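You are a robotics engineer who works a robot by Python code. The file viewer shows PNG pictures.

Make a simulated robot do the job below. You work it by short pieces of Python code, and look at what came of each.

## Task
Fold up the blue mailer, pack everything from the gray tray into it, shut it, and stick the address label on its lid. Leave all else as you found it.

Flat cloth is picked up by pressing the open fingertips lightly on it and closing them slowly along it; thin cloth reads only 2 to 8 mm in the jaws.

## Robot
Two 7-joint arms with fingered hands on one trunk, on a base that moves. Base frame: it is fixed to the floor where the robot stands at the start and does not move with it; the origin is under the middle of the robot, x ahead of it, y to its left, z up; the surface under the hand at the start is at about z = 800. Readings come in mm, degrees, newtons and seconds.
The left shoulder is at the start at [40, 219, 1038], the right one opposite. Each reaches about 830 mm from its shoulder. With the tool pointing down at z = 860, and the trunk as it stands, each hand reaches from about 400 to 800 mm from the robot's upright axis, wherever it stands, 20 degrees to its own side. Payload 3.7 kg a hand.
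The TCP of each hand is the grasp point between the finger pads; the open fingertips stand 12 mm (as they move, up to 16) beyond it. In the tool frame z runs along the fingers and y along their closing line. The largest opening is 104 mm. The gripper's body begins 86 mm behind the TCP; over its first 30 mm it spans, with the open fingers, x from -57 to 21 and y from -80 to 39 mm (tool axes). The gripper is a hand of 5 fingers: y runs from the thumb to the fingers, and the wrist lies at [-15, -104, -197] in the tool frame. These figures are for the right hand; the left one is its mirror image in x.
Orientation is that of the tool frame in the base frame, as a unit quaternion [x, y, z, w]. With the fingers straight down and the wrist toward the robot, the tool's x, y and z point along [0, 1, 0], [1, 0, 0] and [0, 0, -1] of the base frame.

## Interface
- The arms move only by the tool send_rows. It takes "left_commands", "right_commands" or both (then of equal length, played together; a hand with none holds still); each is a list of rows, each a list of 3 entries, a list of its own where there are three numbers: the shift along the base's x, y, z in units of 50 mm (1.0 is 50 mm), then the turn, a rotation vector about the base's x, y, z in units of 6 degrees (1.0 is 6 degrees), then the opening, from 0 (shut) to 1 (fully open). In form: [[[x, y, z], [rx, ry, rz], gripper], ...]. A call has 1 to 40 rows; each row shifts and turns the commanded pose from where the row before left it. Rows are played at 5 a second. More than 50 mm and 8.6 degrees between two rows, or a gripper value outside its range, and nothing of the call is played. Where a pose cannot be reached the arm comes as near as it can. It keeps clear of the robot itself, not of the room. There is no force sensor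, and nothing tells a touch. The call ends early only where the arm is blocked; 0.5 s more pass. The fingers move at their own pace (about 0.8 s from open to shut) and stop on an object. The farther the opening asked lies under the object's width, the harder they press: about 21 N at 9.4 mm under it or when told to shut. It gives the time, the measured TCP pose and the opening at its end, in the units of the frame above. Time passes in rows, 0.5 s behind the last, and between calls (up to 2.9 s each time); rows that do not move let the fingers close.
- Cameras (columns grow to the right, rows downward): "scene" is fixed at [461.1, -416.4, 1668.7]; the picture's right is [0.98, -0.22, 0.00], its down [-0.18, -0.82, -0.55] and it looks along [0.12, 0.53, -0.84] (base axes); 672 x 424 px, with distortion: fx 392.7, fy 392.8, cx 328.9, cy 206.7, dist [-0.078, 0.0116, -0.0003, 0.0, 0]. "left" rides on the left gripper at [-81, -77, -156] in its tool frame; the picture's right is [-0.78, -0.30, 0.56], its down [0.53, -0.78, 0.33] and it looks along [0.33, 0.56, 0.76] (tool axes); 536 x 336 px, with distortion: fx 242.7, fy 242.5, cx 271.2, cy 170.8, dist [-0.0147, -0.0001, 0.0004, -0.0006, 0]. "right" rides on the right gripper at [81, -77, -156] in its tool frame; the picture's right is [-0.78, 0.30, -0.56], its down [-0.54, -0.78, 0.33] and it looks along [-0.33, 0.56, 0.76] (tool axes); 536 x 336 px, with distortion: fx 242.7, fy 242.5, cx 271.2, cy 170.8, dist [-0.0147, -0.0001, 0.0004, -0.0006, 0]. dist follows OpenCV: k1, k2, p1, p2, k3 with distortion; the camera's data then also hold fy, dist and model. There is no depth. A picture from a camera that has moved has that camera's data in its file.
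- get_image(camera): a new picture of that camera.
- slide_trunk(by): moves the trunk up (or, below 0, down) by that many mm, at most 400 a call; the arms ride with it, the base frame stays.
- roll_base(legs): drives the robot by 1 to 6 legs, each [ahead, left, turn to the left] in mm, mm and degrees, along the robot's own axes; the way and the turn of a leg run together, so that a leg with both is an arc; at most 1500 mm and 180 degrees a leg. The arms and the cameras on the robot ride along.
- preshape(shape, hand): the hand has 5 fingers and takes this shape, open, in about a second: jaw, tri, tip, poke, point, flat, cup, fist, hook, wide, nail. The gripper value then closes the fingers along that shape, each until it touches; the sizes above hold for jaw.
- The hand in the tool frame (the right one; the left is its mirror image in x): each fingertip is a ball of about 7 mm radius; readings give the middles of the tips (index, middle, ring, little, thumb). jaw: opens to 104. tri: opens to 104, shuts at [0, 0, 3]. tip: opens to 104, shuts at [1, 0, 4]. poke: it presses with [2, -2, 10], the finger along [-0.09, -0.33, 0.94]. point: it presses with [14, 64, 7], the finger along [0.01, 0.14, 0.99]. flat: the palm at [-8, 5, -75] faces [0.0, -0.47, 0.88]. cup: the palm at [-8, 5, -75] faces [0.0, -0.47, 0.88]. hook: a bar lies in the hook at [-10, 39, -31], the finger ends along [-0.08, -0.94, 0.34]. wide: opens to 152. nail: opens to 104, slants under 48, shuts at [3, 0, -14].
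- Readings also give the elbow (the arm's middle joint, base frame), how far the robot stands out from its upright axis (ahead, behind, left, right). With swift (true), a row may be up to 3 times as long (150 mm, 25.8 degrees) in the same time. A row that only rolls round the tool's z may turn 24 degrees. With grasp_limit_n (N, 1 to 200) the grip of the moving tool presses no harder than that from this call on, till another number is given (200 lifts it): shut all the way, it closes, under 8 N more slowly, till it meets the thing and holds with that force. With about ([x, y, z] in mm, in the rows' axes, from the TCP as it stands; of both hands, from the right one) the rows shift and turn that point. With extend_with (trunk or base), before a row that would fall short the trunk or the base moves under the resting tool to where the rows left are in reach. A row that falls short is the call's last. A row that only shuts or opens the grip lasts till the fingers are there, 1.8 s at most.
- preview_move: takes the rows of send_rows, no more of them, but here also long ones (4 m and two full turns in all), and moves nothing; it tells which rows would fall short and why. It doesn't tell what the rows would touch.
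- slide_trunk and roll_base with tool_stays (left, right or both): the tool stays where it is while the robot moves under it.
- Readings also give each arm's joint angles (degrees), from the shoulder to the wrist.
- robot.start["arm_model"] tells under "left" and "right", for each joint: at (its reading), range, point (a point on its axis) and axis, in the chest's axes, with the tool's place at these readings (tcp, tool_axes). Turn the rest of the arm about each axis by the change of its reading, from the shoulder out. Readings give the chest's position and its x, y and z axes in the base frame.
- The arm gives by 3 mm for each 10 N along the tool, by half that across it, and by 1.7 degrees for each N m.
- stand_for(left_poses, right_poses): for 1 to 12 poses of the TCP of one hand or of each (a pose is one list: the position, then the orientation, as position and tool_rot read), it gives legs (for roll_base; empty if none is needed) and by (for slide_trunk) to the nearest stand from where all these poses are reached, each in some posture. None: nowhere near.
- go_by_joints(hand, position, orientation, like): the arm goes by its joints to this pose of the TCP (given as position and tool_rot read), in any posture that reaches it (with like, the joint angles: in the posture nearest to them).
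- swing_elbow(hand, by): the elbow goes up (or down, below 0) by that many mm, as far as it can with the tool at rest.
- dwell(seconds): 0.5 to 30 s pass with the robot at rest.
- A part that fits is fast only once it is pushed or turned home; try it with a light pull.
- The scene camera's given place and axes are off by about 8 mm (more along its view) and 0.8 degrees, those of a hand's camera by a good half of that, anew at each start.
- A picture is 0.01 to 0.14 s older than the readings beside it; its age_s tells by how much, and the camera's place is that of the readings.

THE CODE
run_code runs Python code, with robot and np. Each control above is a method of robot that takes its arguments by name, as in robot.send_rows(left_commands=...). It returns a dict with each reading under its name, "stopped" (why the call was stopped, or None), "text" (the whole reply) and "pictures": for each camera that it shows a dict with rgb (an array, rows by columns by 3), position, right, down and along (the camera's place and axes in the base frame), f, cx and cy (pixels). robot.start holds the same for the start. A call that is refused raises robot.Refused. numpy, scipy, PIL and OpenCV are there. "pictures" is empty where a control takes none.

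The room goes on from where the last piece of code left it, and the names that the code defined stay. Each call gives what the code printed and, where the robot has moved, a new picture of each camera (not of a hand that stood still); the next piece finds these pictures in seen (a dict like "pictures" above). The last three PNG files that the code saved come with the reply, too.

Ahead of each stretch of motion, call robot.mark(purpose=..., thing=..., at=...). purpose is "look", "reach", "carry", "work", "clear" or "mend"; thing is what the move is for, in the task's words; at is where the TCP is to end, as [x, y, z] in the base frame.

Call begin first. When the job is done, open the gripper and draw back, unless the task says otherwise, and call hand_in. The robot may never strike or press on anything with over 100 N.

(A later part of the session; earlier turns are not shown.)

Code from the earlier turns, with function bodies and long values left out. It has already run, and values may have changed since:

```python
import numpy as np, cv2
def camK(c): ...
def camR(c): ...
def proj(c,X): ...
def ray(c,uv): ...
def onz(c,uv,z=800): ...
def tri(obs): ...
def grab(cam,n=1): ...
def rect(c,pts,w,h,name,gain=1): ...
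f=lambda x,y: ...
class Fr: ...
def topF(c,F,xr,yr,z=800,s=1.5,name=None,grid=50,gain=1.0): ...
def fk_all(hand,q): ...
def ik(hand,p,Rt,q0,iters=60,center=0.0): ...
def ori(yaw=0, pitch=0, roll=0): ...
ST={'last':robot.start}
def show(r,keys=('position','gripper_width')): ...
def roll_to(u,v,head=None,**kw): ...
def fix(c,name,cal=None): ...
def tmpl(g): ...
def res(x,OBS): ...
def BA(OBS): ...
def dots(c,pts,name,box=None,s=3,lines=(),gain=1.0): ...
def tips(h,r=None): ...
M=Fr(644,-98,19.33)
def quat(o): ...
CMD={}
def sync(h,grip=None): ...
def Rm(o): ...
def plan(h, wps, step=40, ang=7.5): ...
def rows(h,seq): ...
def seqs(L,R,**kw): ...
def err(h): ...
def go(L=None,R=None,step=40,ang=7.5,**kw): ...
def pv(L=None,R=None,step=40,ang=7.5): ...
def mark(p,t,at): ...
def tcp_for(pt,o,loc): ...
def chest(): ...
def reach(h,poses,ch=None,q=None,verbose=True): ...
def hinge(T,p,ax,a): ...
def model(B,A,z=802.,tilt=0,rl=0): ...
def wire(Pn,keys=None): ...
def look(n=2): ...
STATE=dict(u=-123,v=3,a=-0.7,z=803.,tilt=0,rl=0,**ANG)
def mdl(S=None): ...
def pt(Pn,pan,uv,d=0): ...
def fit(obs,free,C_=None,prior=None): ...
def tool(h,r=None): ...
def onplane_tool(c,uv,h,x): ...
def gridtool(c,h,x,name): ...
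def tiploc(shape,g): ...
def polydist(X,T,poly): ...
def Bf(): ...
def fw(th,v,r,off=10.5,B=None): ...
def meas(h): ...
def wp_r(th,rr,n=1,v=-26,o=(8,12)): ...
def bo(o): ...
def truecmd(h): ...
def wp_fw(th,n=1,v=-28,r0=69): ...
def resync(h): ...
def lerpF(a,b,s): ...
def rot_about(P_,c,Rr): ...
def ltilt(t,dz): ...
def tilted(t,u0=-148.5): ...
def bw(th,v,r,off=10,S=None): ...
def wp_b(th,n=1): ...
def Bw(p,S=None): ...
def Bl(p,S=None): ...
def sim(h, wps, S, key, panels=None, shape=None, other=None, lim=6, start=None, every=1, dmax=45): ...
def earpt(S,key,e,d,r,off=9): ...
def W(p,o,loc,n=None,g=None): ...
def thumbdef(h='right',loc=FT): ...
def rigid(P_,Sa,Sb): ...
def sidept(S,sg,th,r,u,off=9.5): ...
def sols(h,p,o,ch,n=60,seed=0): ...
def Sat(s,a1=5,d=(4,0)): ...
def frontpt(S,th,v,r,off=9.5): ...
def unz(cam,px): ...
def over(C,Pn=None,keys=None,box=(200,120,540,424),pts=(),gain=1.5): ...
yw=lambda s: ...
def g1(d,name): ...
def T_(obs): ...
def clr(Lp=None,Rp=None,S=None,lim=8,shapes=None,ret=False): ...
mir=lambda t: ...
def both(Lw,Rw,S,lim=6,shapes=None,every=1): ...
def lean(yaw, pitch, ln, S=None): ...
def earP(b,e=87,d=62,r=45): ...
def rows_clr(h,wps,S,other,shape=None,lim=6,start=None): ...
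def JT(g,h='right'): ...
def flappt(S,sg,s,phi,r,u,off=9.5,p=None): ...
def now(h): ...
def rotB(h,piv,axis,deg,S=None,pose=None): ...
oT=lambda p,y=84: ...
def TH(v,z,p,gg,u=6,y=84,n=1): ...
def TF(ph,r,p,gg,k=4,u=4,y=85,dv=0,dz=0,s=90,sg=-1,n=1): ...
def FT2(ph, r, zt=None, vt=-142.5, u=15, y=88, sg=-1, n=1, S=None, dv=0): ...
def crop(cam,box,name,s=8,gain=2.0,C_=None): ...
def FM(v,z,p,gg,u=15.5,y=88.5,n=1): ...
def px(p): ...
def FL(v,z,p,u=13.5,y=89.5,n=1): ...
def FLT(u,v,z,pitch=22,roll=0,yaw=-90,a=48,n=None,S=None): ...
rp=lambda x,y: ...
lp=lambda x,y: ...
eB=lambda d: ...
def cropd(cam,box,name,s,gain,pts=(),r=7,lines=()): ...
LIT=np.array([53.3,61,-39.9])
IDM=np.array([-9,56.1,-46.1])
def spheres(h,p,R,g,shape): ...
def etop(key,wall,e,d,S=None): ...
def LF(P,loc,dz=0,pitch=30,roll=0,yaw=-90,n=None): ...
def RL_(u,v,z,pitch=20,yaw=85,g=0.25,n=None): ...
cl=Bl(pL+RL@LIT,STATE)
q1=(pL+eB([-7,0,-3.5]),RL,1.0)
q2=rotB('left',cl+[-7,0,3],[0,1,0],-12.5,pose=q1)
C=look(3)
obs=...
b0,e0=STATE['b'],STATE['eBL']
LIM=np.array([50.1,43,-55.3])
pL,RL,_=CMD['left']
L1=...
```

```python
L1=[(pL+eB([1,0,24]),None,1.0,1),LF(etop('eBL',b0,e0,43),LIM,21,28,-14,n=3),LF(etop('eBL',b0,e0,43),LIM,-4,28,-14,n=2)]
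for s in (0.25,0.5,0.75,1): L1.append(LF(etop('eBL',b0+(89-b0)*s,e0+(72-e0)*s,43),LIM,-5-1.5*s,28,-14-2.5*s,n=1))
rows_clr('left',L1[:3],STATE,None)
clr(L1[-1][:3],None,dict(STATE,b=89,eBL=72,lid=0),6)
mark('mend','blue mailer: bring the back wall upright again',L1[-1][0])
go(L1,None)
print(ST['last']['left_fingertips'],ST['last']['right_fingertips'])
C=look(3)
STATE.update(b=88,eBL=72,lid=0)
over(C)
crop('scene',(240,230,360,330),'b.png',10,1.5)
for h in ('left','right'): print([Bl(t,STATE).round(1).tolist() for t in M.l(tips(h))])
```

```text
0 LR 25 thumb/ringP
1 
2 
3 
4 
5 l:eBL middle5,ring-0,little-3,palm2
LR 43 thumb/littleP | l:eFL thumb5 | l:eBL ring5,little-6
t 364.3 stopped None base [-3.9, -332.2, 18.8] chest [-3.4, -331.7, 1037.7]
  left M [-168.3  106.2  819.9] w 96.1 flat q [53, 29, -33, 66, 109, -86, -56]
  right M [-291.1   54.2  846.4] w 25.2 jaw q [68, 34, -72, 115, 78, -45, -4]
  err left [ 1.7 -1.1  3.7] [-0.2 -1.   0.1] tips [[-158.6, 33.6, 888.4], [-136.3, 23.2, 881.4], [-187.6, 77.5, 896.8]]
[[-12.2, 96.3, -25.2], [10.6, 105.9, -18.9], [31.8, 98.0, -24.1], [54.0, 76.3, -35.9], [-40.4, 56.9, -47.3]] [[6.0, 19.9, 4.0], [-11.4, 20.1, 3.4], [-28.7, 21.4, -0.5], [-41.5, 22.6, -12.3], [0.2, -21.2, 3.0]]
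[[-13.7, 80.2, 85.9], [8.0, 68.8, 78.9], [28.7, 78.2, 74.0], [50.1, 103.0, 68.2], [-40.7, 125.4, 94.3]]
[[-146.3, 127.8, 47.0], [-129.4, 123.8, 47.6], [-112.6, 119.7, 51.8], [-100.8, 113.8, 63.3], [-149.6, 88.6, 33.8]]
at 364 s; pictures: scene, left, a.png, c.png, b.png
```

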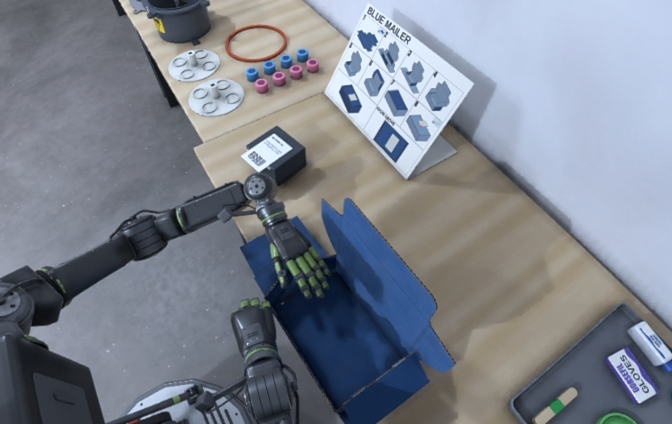

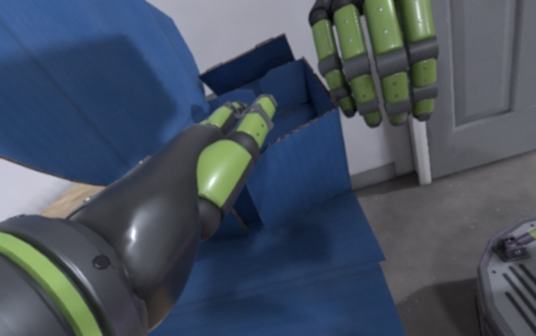

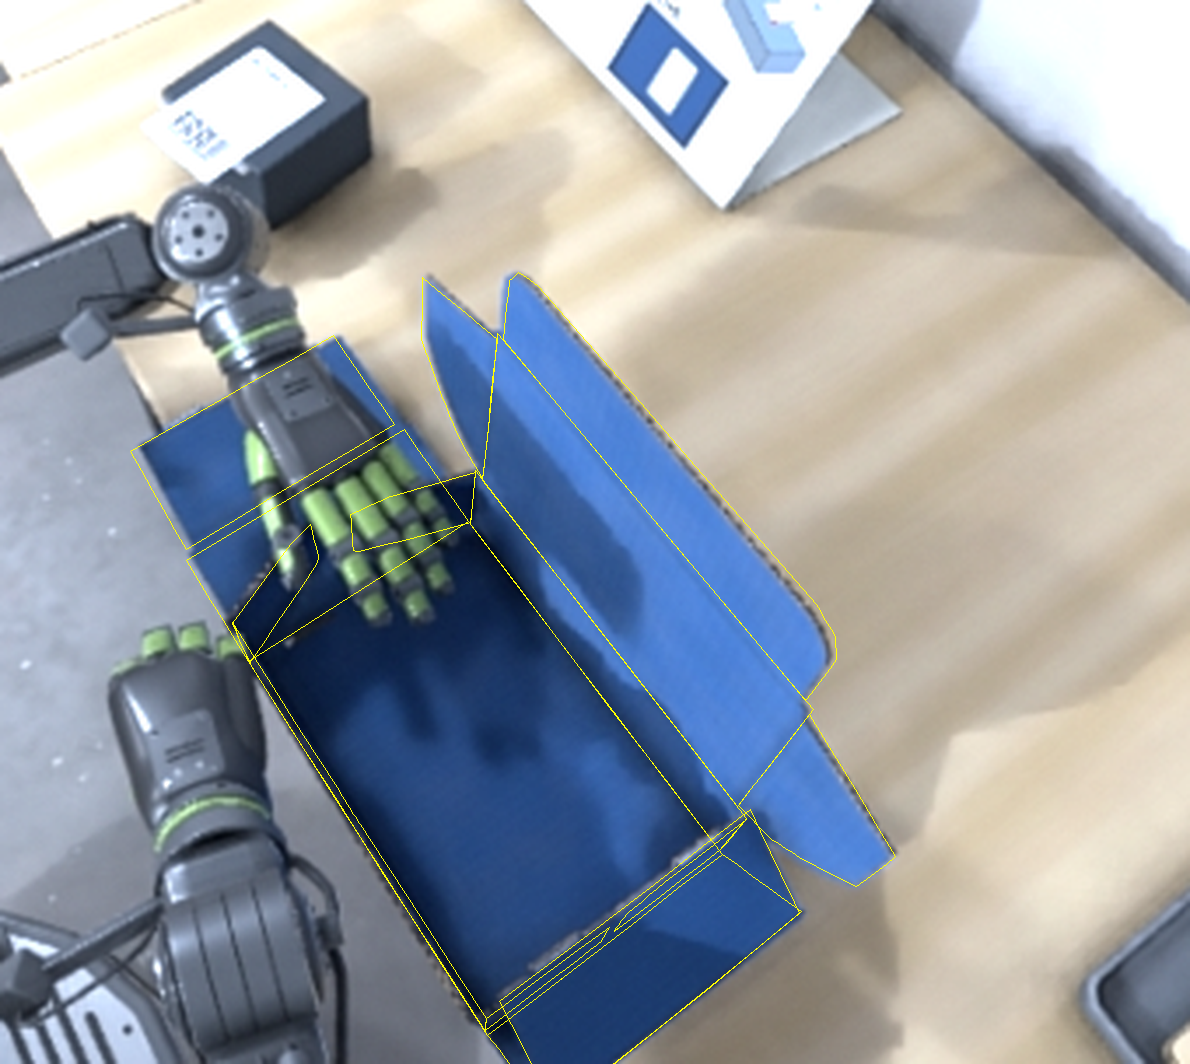

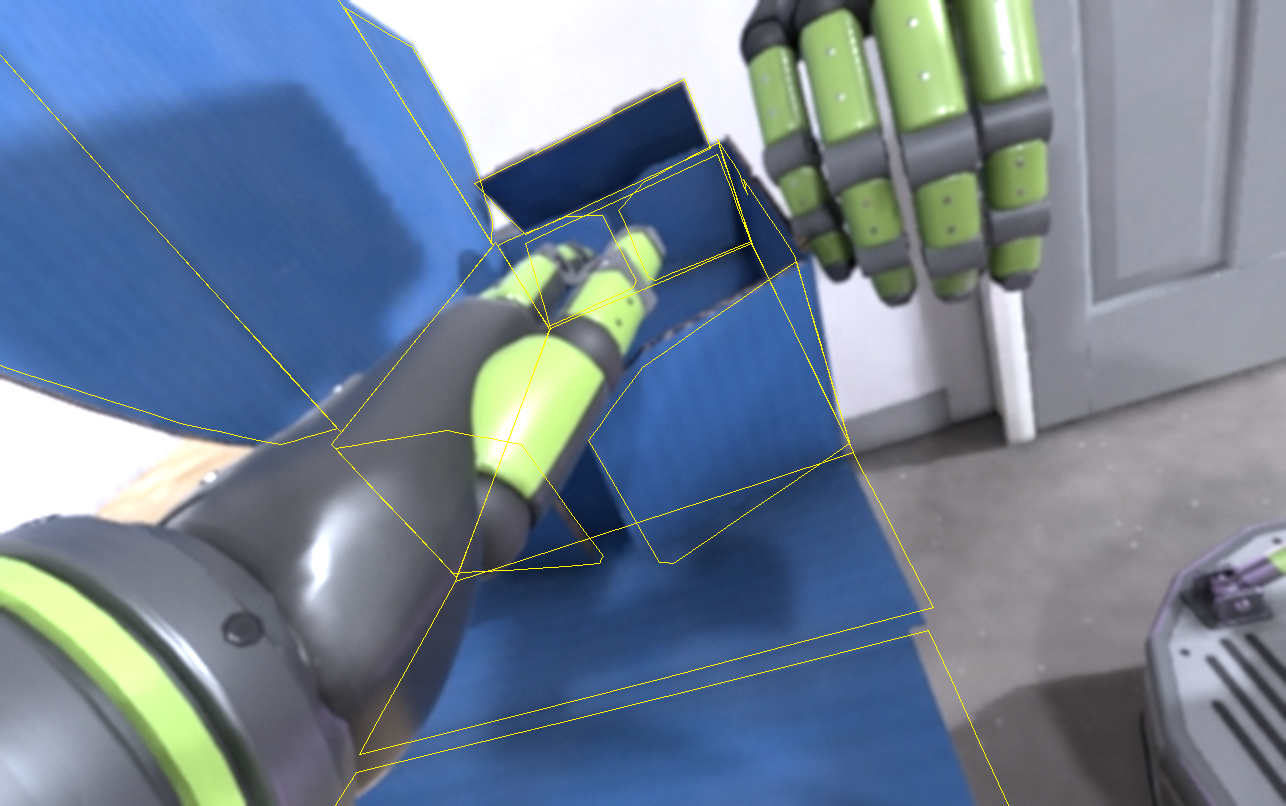

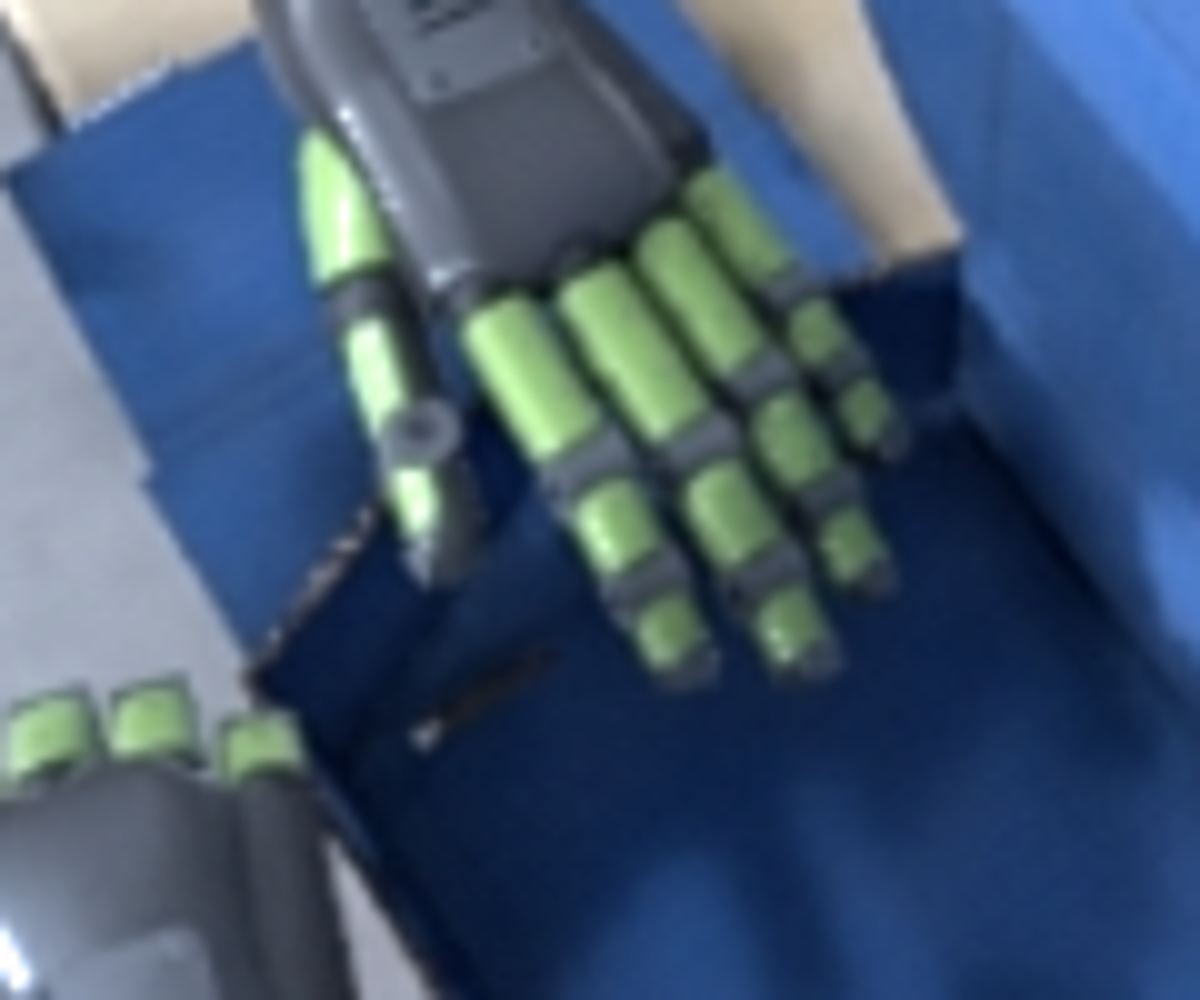

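```python
pL,RL,_=CMD['left']
cl=Bl(pL+RL@LIM,STATE)+[0,0,5]
q2=rotB('left',cl,[0,1,0],-8,pose=(pL+[0,0,-1.5],RL,1.0))
mark('work','blue mailer: hold both end walls upright',q2[0])
go([(None,None,None,1),q2+(3,)],[(CMD['right'][0]+eB([2.5,0,0]),None,None,1)])
print(ST['last']['left_fingertips'],ST['last']['right_fingertips'])
C=look(3)
STATE.update(eFL=70)
over(C)
crop('scene',(240,230,360,330),'b.png',10,1.5)
for h in ('left','right'): print([Bl(t,STATE).round(1).tolist() for t in M.l(tips(h))])
```

```text
t 365.7 stopped None base [-3.9, -332.2, 18.8] chest [-2.6, -331.9, 1038.4]
  left M [-160.3  106.8  813.5] w 96.1 flat q [51, 29, -32, 68, 107, -83, -63]
  right M [-288.1   52.9  846.6] w 25.2 jaw q [68, 34, -72, 114, 79, -45, -4]
  err left [ 1.  -0.9  7.6] [-0.4 -1.4 -0.2] tips [[-161.0, 34.0, 882.5], [-138.0, 23.5, 878.7], [-190.4, 78.2, 887.1]]
  err right [ 1.3 -0.8  0.5] [ 0.1 -0.1  0.1] tips [[-290.3, 73.7, 849.7], [-273.2, 70.4, 850.3], [-291.8, 34.3, 836.5]]
[[-12.2, 96.3, -25.2], [10.6, 105.9, -18.9], [31.8, 98.0, -24.1], [55.2, 75.0, -35.5], [-40.1, 56.9, -47.8]] [[6.0, 19.9, 4.0], [-11.4, 20.1, 3.4], [-28.7, 21.4, -0.5], [-41.5, 22.6, -12.3], [0.2, -21.2, 3.0]]
[[-16.1, 80.7, 80.0], [6.4, 69.1, 76.2], [27.6, 78.4, 74.4], [50.8, 104.0, 70.6], [-43.4, 126.2, 84.6]]
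[[-143.4, 126.4, 47.2], [-126.5, 122.3, 47.8], [-109.7, 118.2, 52.0], [-98.0, 112.4, 63.5], [-146.8, 87.1, 34.0]]
at 366 s; pictures: scene, left, a.png, c.png, b.png
```

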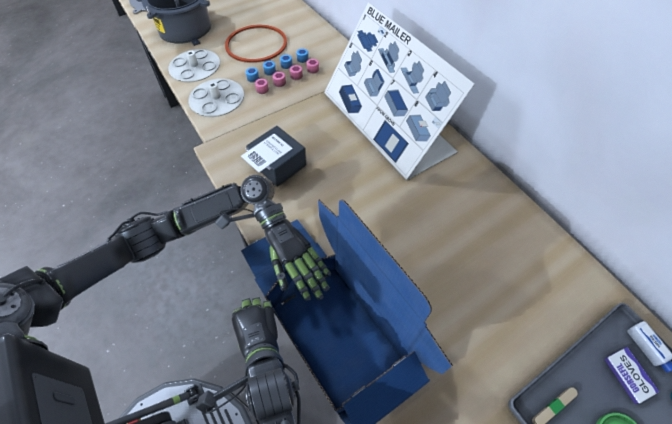

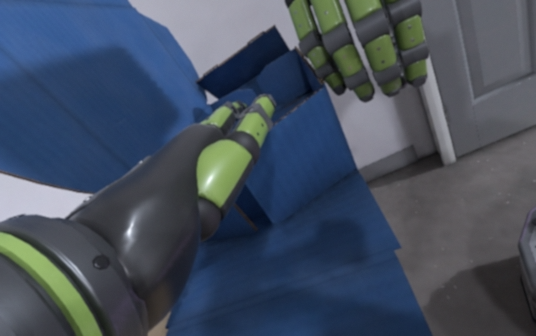

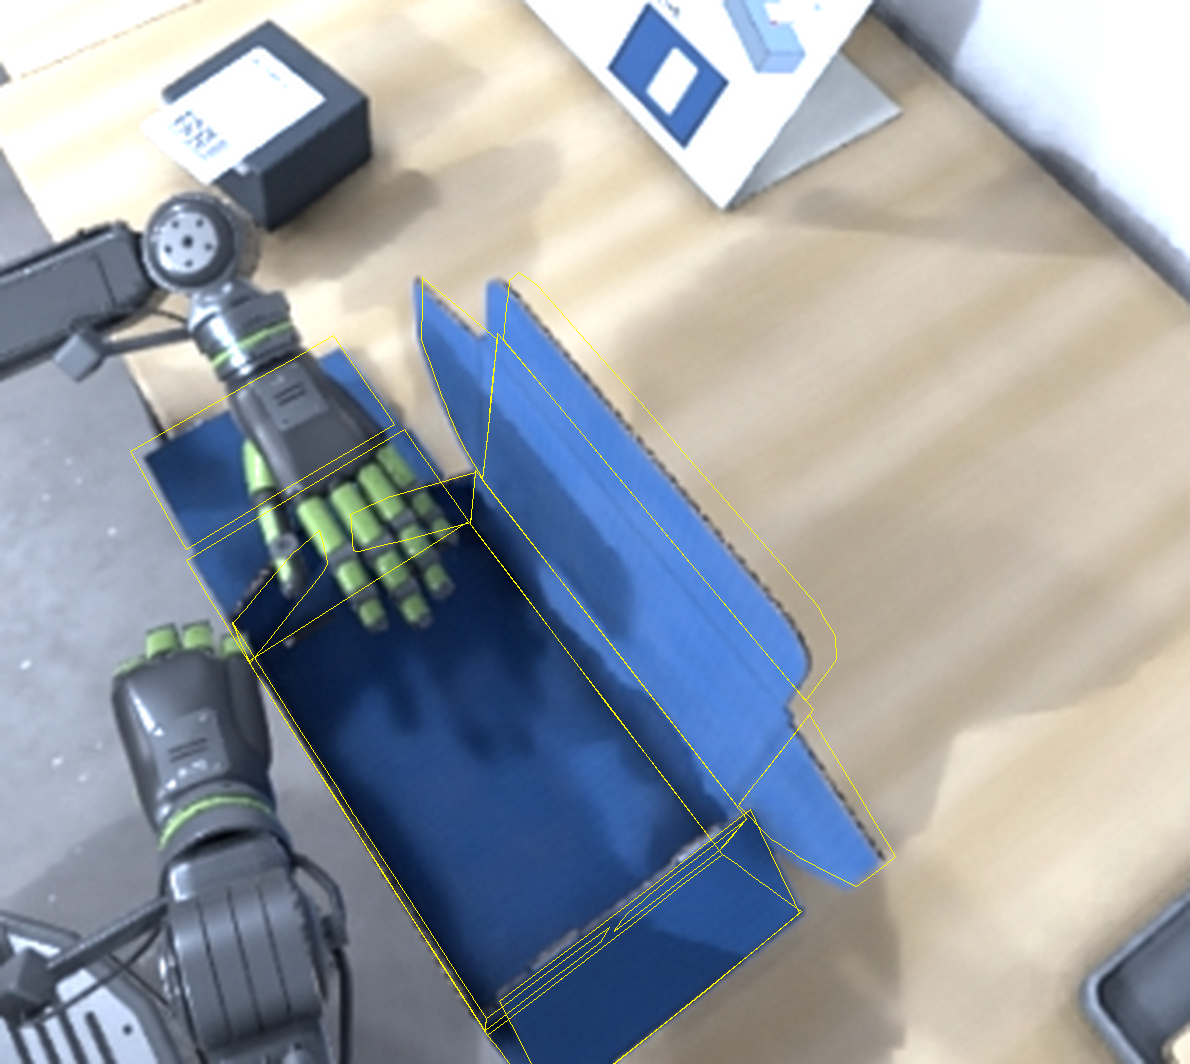

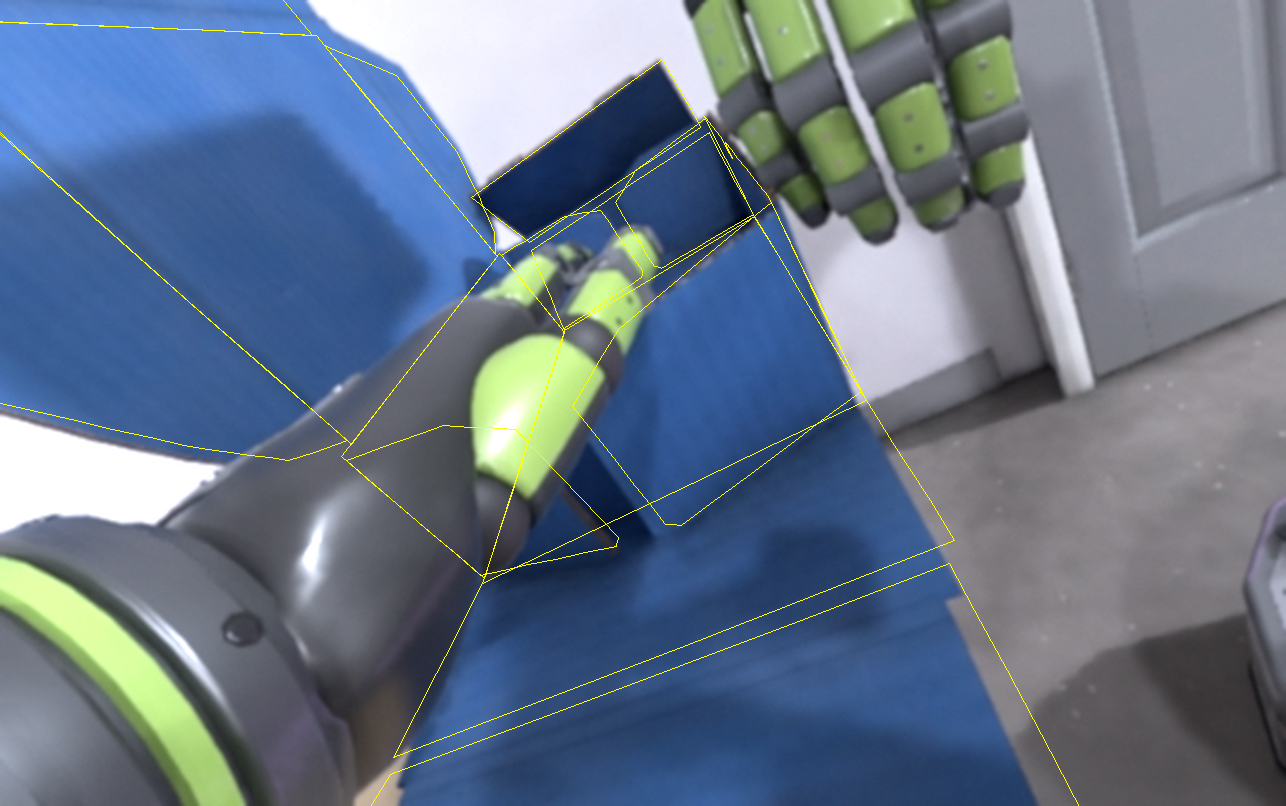

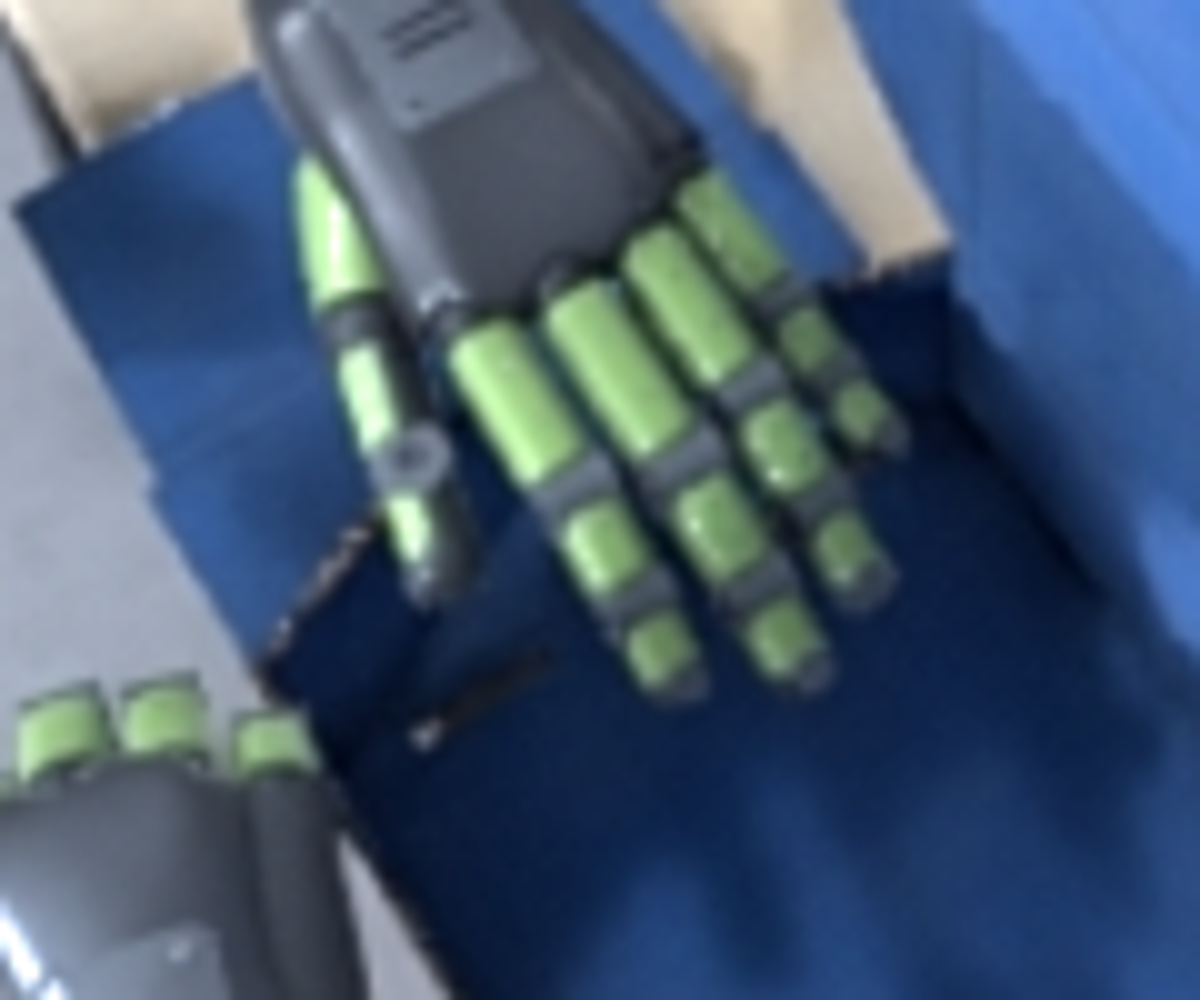

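```python
q2=rotB('left',cl+[-20,0,0],[0,1,0],-2.7)
mark('work','blue mailer: hold both end walls upright',q2[0])
go([q2+(2,)],[(None,None,None,3),(CMD['right'][0]+eB([-14,-15,25]),None,None,2)])
print(ST['last']['left_fingertips'],ST['last']['right_fingertips'])
C=look(3)
STATE.update(b=90,sL=0)
over(C)
crop('scene',(240,230,360,330),'b.png',10,1.5)
for h in ('left','right'): print([Bl(t,STATE).round(1).tolist() for t in M.l(tips(h))])
```

```text
t 367.3 stopped None base [-3.8, -332.1, 18.8] chest [-2.5, -331.6, 1036.8]
  left M [-155.6  109.9  807.9] w 96.1 flat q [51, 29, -32, 68, 106, -83, -64]
  right M [-304.2   37.9  869.5] w 25.2 jaw q [70, 37, -70, 119, 80, -47, -2]
  err left [2.5 2.1 3.8] [-0.4 -0.  -0.2] tips [[-157.7, 37.0, 876.8], [-134.7, 26.6, 873.5], [-185.5, 80.4, 880.4]]
  err right [-1.4 -0.1 -1.6] [-0.  -0.1 -0. ] tips [[-306.3, 58.8, 872.5], [-289.2, 55.5, 873.2], [-307.9, 19.4, 859.4]]
[[-12.2, 96.3, -25.2], [10.6, 105.9, -18.9], [31.8, 98.0, -24.1], [55.6, 76.4, -37.8], [-38.3, 57.6, -47.2]] [[6.0, 19.9, 4.0], [-11.4, 20.1, 3.4], [-28.7, 21.4, -0.5], [-43.3, 22.4, -12.3], [0.2, -21.2, 3.0]]
[[-12.7, 83.6, 74.3], [9.8, 72.1, 71.0], [31.0, 81.4, 69.7], [55.0, 106.8, 69.0], [-38.4, 128.2, 77.9]]
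[[-160.1, 112.2, 70.0], [-143.2, 108.1, 70.7], [-126.4, 104.0, 74.8], [-113.0, 97.6, 86.3], [-163.6, 72.9, 56.9]]
at 368 s; pictures: scene, right, left, a.png, c.png, b.png
```

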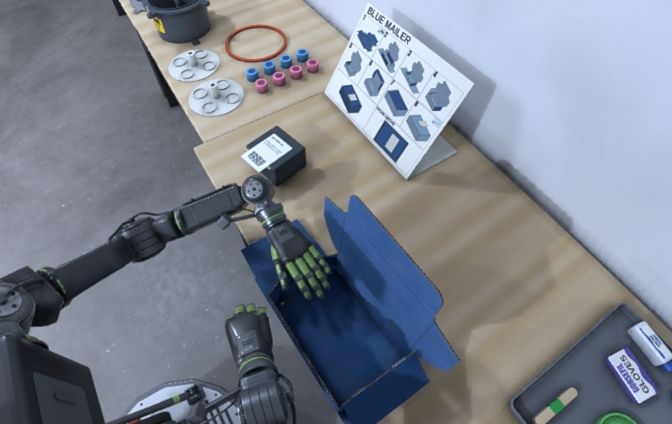

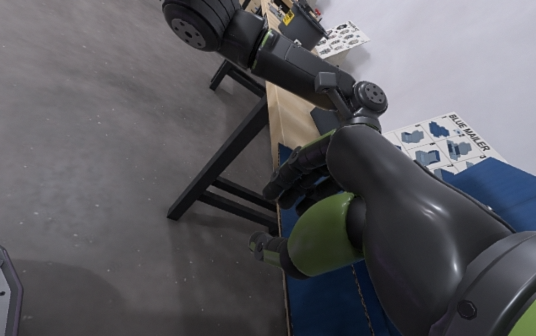

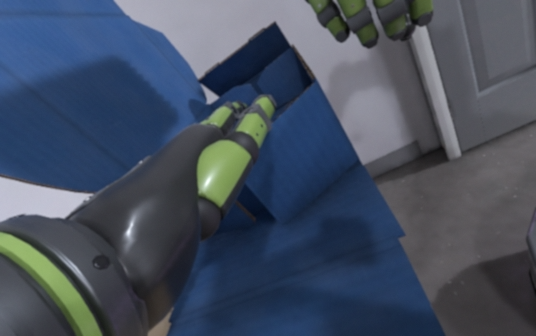

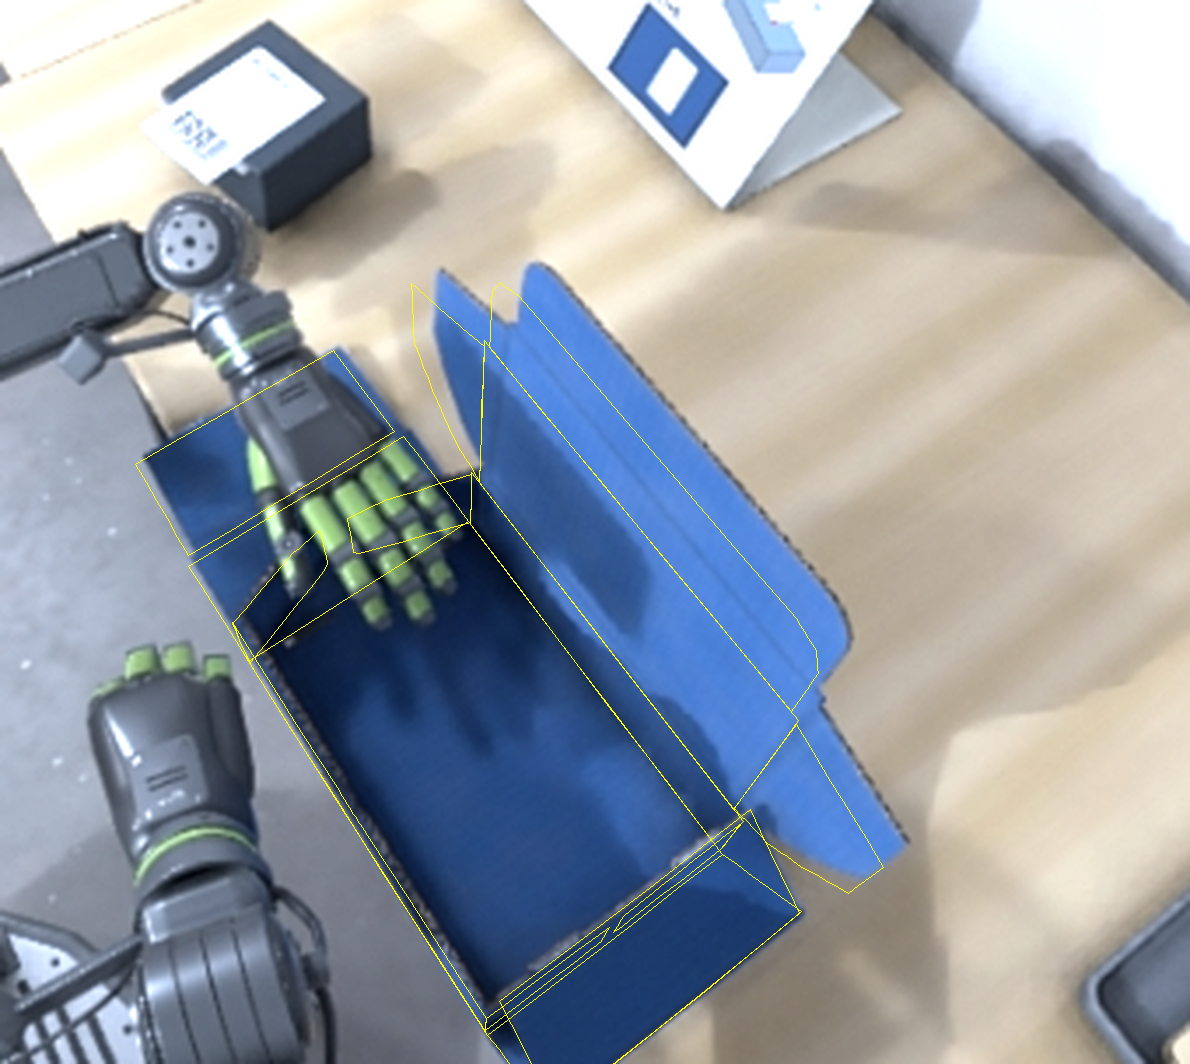

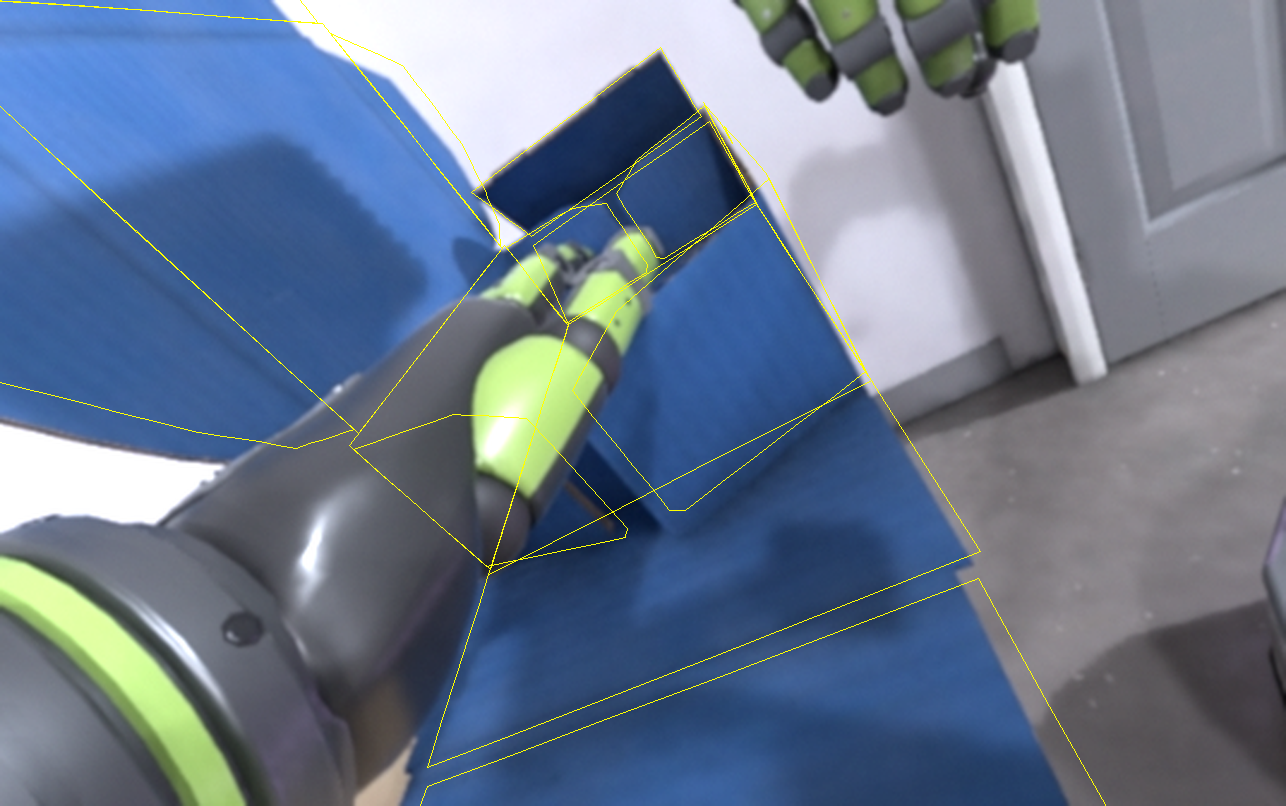

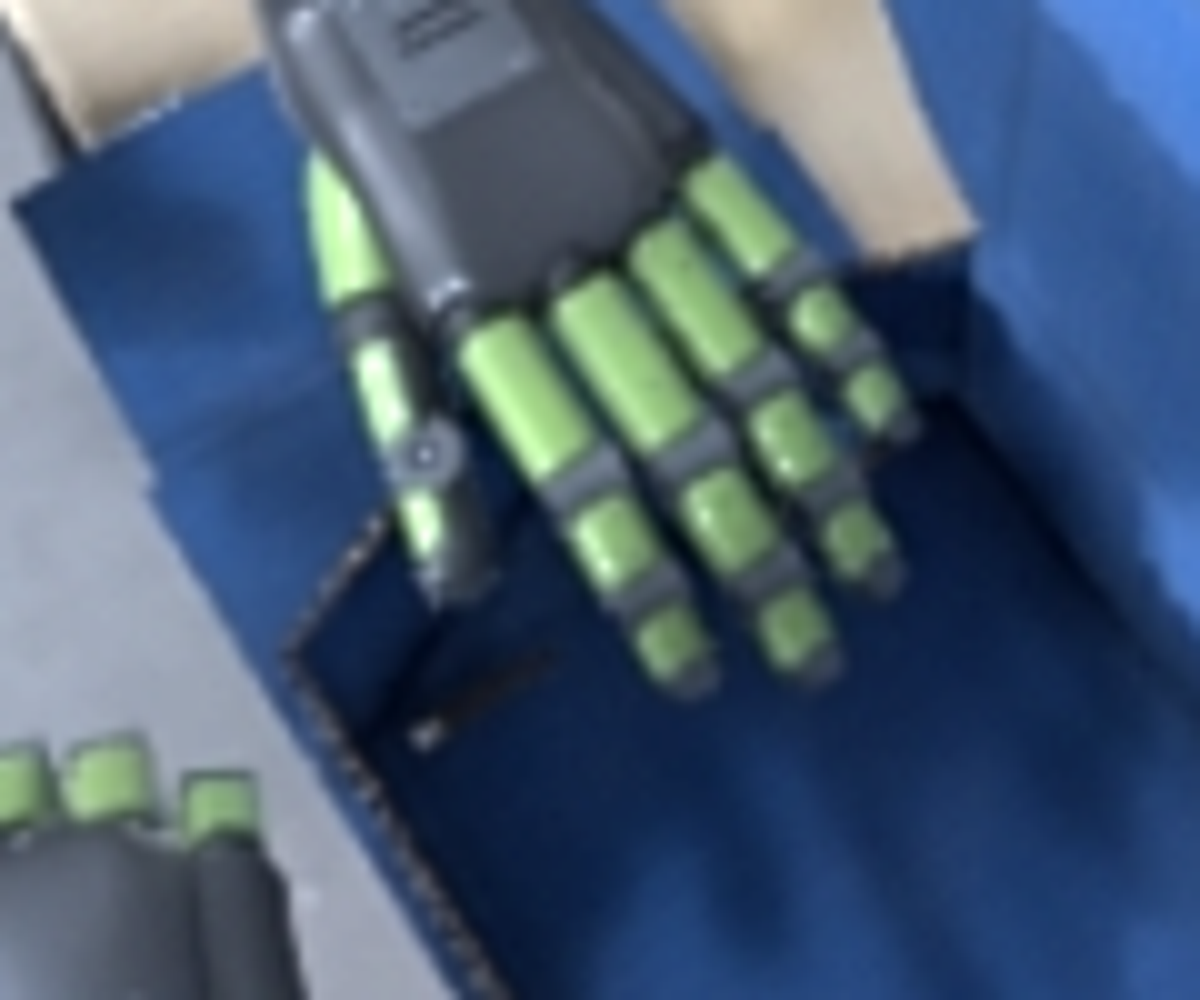

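```python
STATE.update(f=90,b=88,sR=48,iR=87,pR=38,eFR=88,eBR=86)
gp=0.25
def PEG(s,r,pitch,yaw=85,u=-12,g=gp,off=9.5,n=1):
    t=np.radians(s); P=Bw([u,-131.5-r*np.cos(t)-off*np.sin(t),r*np.sin(t)-off*np.cos(t)-1.5],STATE)
    return W(P,(STATE['a']+yaw,pitch),JT(g)[4],n,g)
def flap_need(w,s):
    A,n=spheres('right',w[0],w[1],w[2],'jaw'); m=np.isin(n,['index','middle','ring','little','indexP','middleP','ringP','littleP','palm'])
    for ph in range(80,181):
        Pn=mdl(dict(STATE,sR=s,iR=ph,pR=min(ph/2,75))); D=polydist(A[m,:3],Pn['TiR'],Pn['iR'])-A[m,3]
        q=(np.linalg.inv(Pn['TiR'])@np.c_[A[m,:3],np.ones(m.sum())].T).T
        if D.min()>=0 and (q[(q[:,1]<-216)&(q[:,1]>-293),2]<0).all(): break
    Q=pt(Pn,'iR',(0,-216.5)),pt(Pn,'iR',(0,-292.7)); Q=[Bl(x,STATE) for x in Q]
    zz=np.interp(-128,[Q[0][1],Q[1][1]],[Q[0][2],Q[1][2]]) if Q[0][1]<-128<Q[1][1] else np.nan
    return ph,n[m][D.argmin()],round(float(zz),1)
for yaw,seq in ((76,[(48,72,56),(58,71,52),(68,70,46),(78,70,38),(88,69,28)]),):
    for s,r,p_ in seq:
        w=PEG(s,r,p_,yaw+(s-48)*0.2); print(s,flap_need(w,s),end=' '); clr(None,w[:3],dict(STATE,sR=s),3)
    reach('right',[PEG(s,r,p_,yaw+(s-48)*0.2)[:2] for s,r,p_ in seq])
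for r,p_ in ((62,22),(52,16),(42,10),(32,6),(24,4)):
    w=PEG(89,r,p_,85); print(r,flap_need(w,89),end=' '); clr(None,w[:3],dict(STATE,sR=89,iR=flap_need(w,89)[0],pR=70),3)
```

```text
48 (118, np.str_('index'), 76.5) LR 218 middle/index | r:sR thumb-1 | r:iR index-8,middle-6,ring-6
58 (112, np.str_('index'), 78.5) LR 207 middle/index | r:sR thumb-1 | r:iR index-6,middle-8,ring-4
68 (109, np.str_('middle'), 78.3) LR 194 middle/index | r:sR thumb-1 | r:iR index-8,middle-8,ring-4
78 (107, np.str_('middle'), 78.8) LR 179 middle/index | r:sR thumb-1 | r:iR index-8,middle-8,ring-3
88 (110, np.str_('middle'), 80.5) LR 163 middle/middle | r:eFR thumb2 | r:sR thumb-1 | r:iR index-8,middle-8,ring-5
right [-143, -224, 867] (78.6655212212983, 56) [44, 39, -24, 61, 137, -80, -83] ok 0 0 elb [-463, -422, 869] wr [-172, -444, 891]
right [-143, -213, 874] (80.6655212212983, 52) [44, 34, -15, 63, 123, -85, -76] ok 0 0 elb [-451, -399, 859] wr [-164, -432, 913]
right [-144, -200, 879] (82.6655212212983, 46) [47, 32, -14, 65, 115, -88, -71] ok 0 0 elb [-439, -390, 865] wr [-156, -415, 941]
right [-145, -187, 883] (84.6655212212983, 38) [51, 32, -18, 67, 110, -89, -67] ok 0 0 elb [-427, -389, 879] wr [-149, -391, 974]
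right [-145, -172, 882] (86.6655212212983, 28) [56, 32, -26, 69, 106, -89, -63] ok 0 0 elb [-413, -389, 901] wr [-141, -358, 1007]
62 (132, np.str_('middle'), nan) LR 154 middle/middleP | r:eFR thumb0 | r:sR thumb-1 | r:iR index1,middle0,ring2
52 (150, np.str_('middle'), nan) LR 143 middle/middleP | r:eFR thumb-0 | r:sR thumb-1 | r:iR index1,middle-0,ring1
42 (160, np.str_('middle'), nan) LR 135 middle/middleP | r:eFR thumb-0 | r:sR thumb-1 | r:iR index2,middle1,ring1
32 (165, np.str_('middle'), nan) LR 130 middle/middleP | r:eFR thumb-1 | r:sR thumb-1 | r:iR index2,middle1,ring1
24 (167, np.str_('middle'), nan) LR 128 middle/middleP | r:eFR thumb-1 | r:sR thumb-1 | r:iR index2,middle1,ring1,little3
at 368 s; pictures: none, as the robot has not moved
```

```python
seq=[(48,76,57,76),(58,76,54,77),(68,75,48,79),(78,74,39,82),(87,72,28,84)]
for s,r,p_,y_ in seq: print(s,flap_need(PEG(s,r,p_,y_),s))
w0=PEG(48,76,57,76)
pre=(w0[0]+eB([0,-20,0]),w0[1],gp)
R2=[(Bw([-150,-120,85],STATE),(STATE['a']+76,40),gp,5),(pre[0]+eB([-70,-8,4]),(STATE['a']+76,52),gp,3),pre+(3,)]
rows_clr('right',R2,STATE,None)
pv(None,R2+[PEG(*s_[:3],s_[3]) for s_ in seq]+[PEG(88,r,p_,85) for r,p_ in ((62,22),(52,16),(42,10),(32,6),(24,4))])
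```

```text
48 (108, np.str_('index'), 87.5)
58 (98, np.str_('index'), 90.5)
68 (94, np.str_('index'), 87.0)
78 (95, np.str_('index'), 82.5)
87 (104, np.str_('middle'), 80.6)
0 
1 
2 
3 
4 
5 r:iR little-1
6 r:iR middle0,ring1
7 
8 
9 r:iR index6
10 r:iR index4
23 every row is in reach
right fingertips at the last pose, as now bent (base frame): [[550.0, -286.0, 826.0], [566.0, -281.0, 827.0], [582.0, -276.0, 830.0], [596.0, -270.0, 842.0], [567.0, -324.0, 824.0]]
at 368 s; pictures: scene
```

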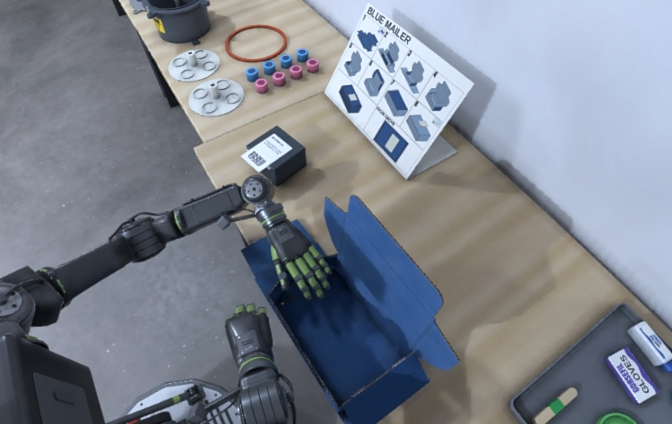

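```python
R2=[(Bw([-150,-170,85],STATE),(STATE['a']+76,42),gp,6),(pre[0]+eB([-75,-14,4]),(STATE['a']+76,53),gp,2),pre+(3,)]
rows_clr('right',R2,STATE,None)
q2=rotB('left',cl+[-55,0,0],[0,1,0],1.2); q2=(q2[0]+eB([-3.2,0,-0.5]),q2[1],1.0,3)
mark('reach','blue mailer: right side wall',pre[0])
go([q2],R2)
print(ST['last']['left_fingertips'],ST['last']['right_fingertips'])
C=look(3)
over(C)
for h in ('left','right'): print([Bl(t,STATE).round(1).tolist() for t in M.l(tips(h))])
```

```text
0 
1 
2 
3 
4 
5 
6 
7 
8 
9 
10 r:iR index4
t 370.2 stopped None base [-3.9, -332.2, 18.8] chest [-2.1, -332.4, 1035.5]
  left M [-159.4  107.7  809.1] w 96.1 flat q [50, 30, -32, 69, 107, -83, -63]
  right M [-141.9 -248.3  867.8] w 25.2 jaw q [46, 40, -25, 56, 139, -84, -85]
  err left [3.3 0.1 5.4] [-0.6 -0.   0. ] tips [[-159.9, 35.1, 878.3], [-136.9, 24.7, 874.5], [-189.3, 78.4, 881.9]]
  err right [-0.3 -1.7 -2.4] [-0.1  0.2  0.2] tips [[-145.0, -233.2, 882.3], [-128.0, -237.0, 882.8], [-143.9, -257.2, 848.4]]
[[-12.2, 96.3, -25.2], [10.6, 105.9, -18.9], [31.8, 98.0, -24.1], [55.4, 74.7, -36.0], [-39.8, 57.3, -46.8]] [[6.0, 19.9, 4.0], [-11.4, 20.1, 3.4], [-28.7, 21.4, -0.5], [-43.3, 22.4, -12.3], [0.2, -21.2, 3.0]]
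[[-15.0, 81.8, 75.8], [7.5, 70.3, 72.0], [28.7, 79.7, 70.3], [52.0, 105.8, 66.7], [-42.3, 126.3, 79.4]]
[[-12.5, -187.0, 79.8], [4.3, -191.5, 80.3], [20.5, -198.1, 83.4], [32.4, -210.7, 90.7], [-12.6, -211.0, 45.9]]
at 370 s; pictures: scene, right, left, a.png, b.png, c.png
```

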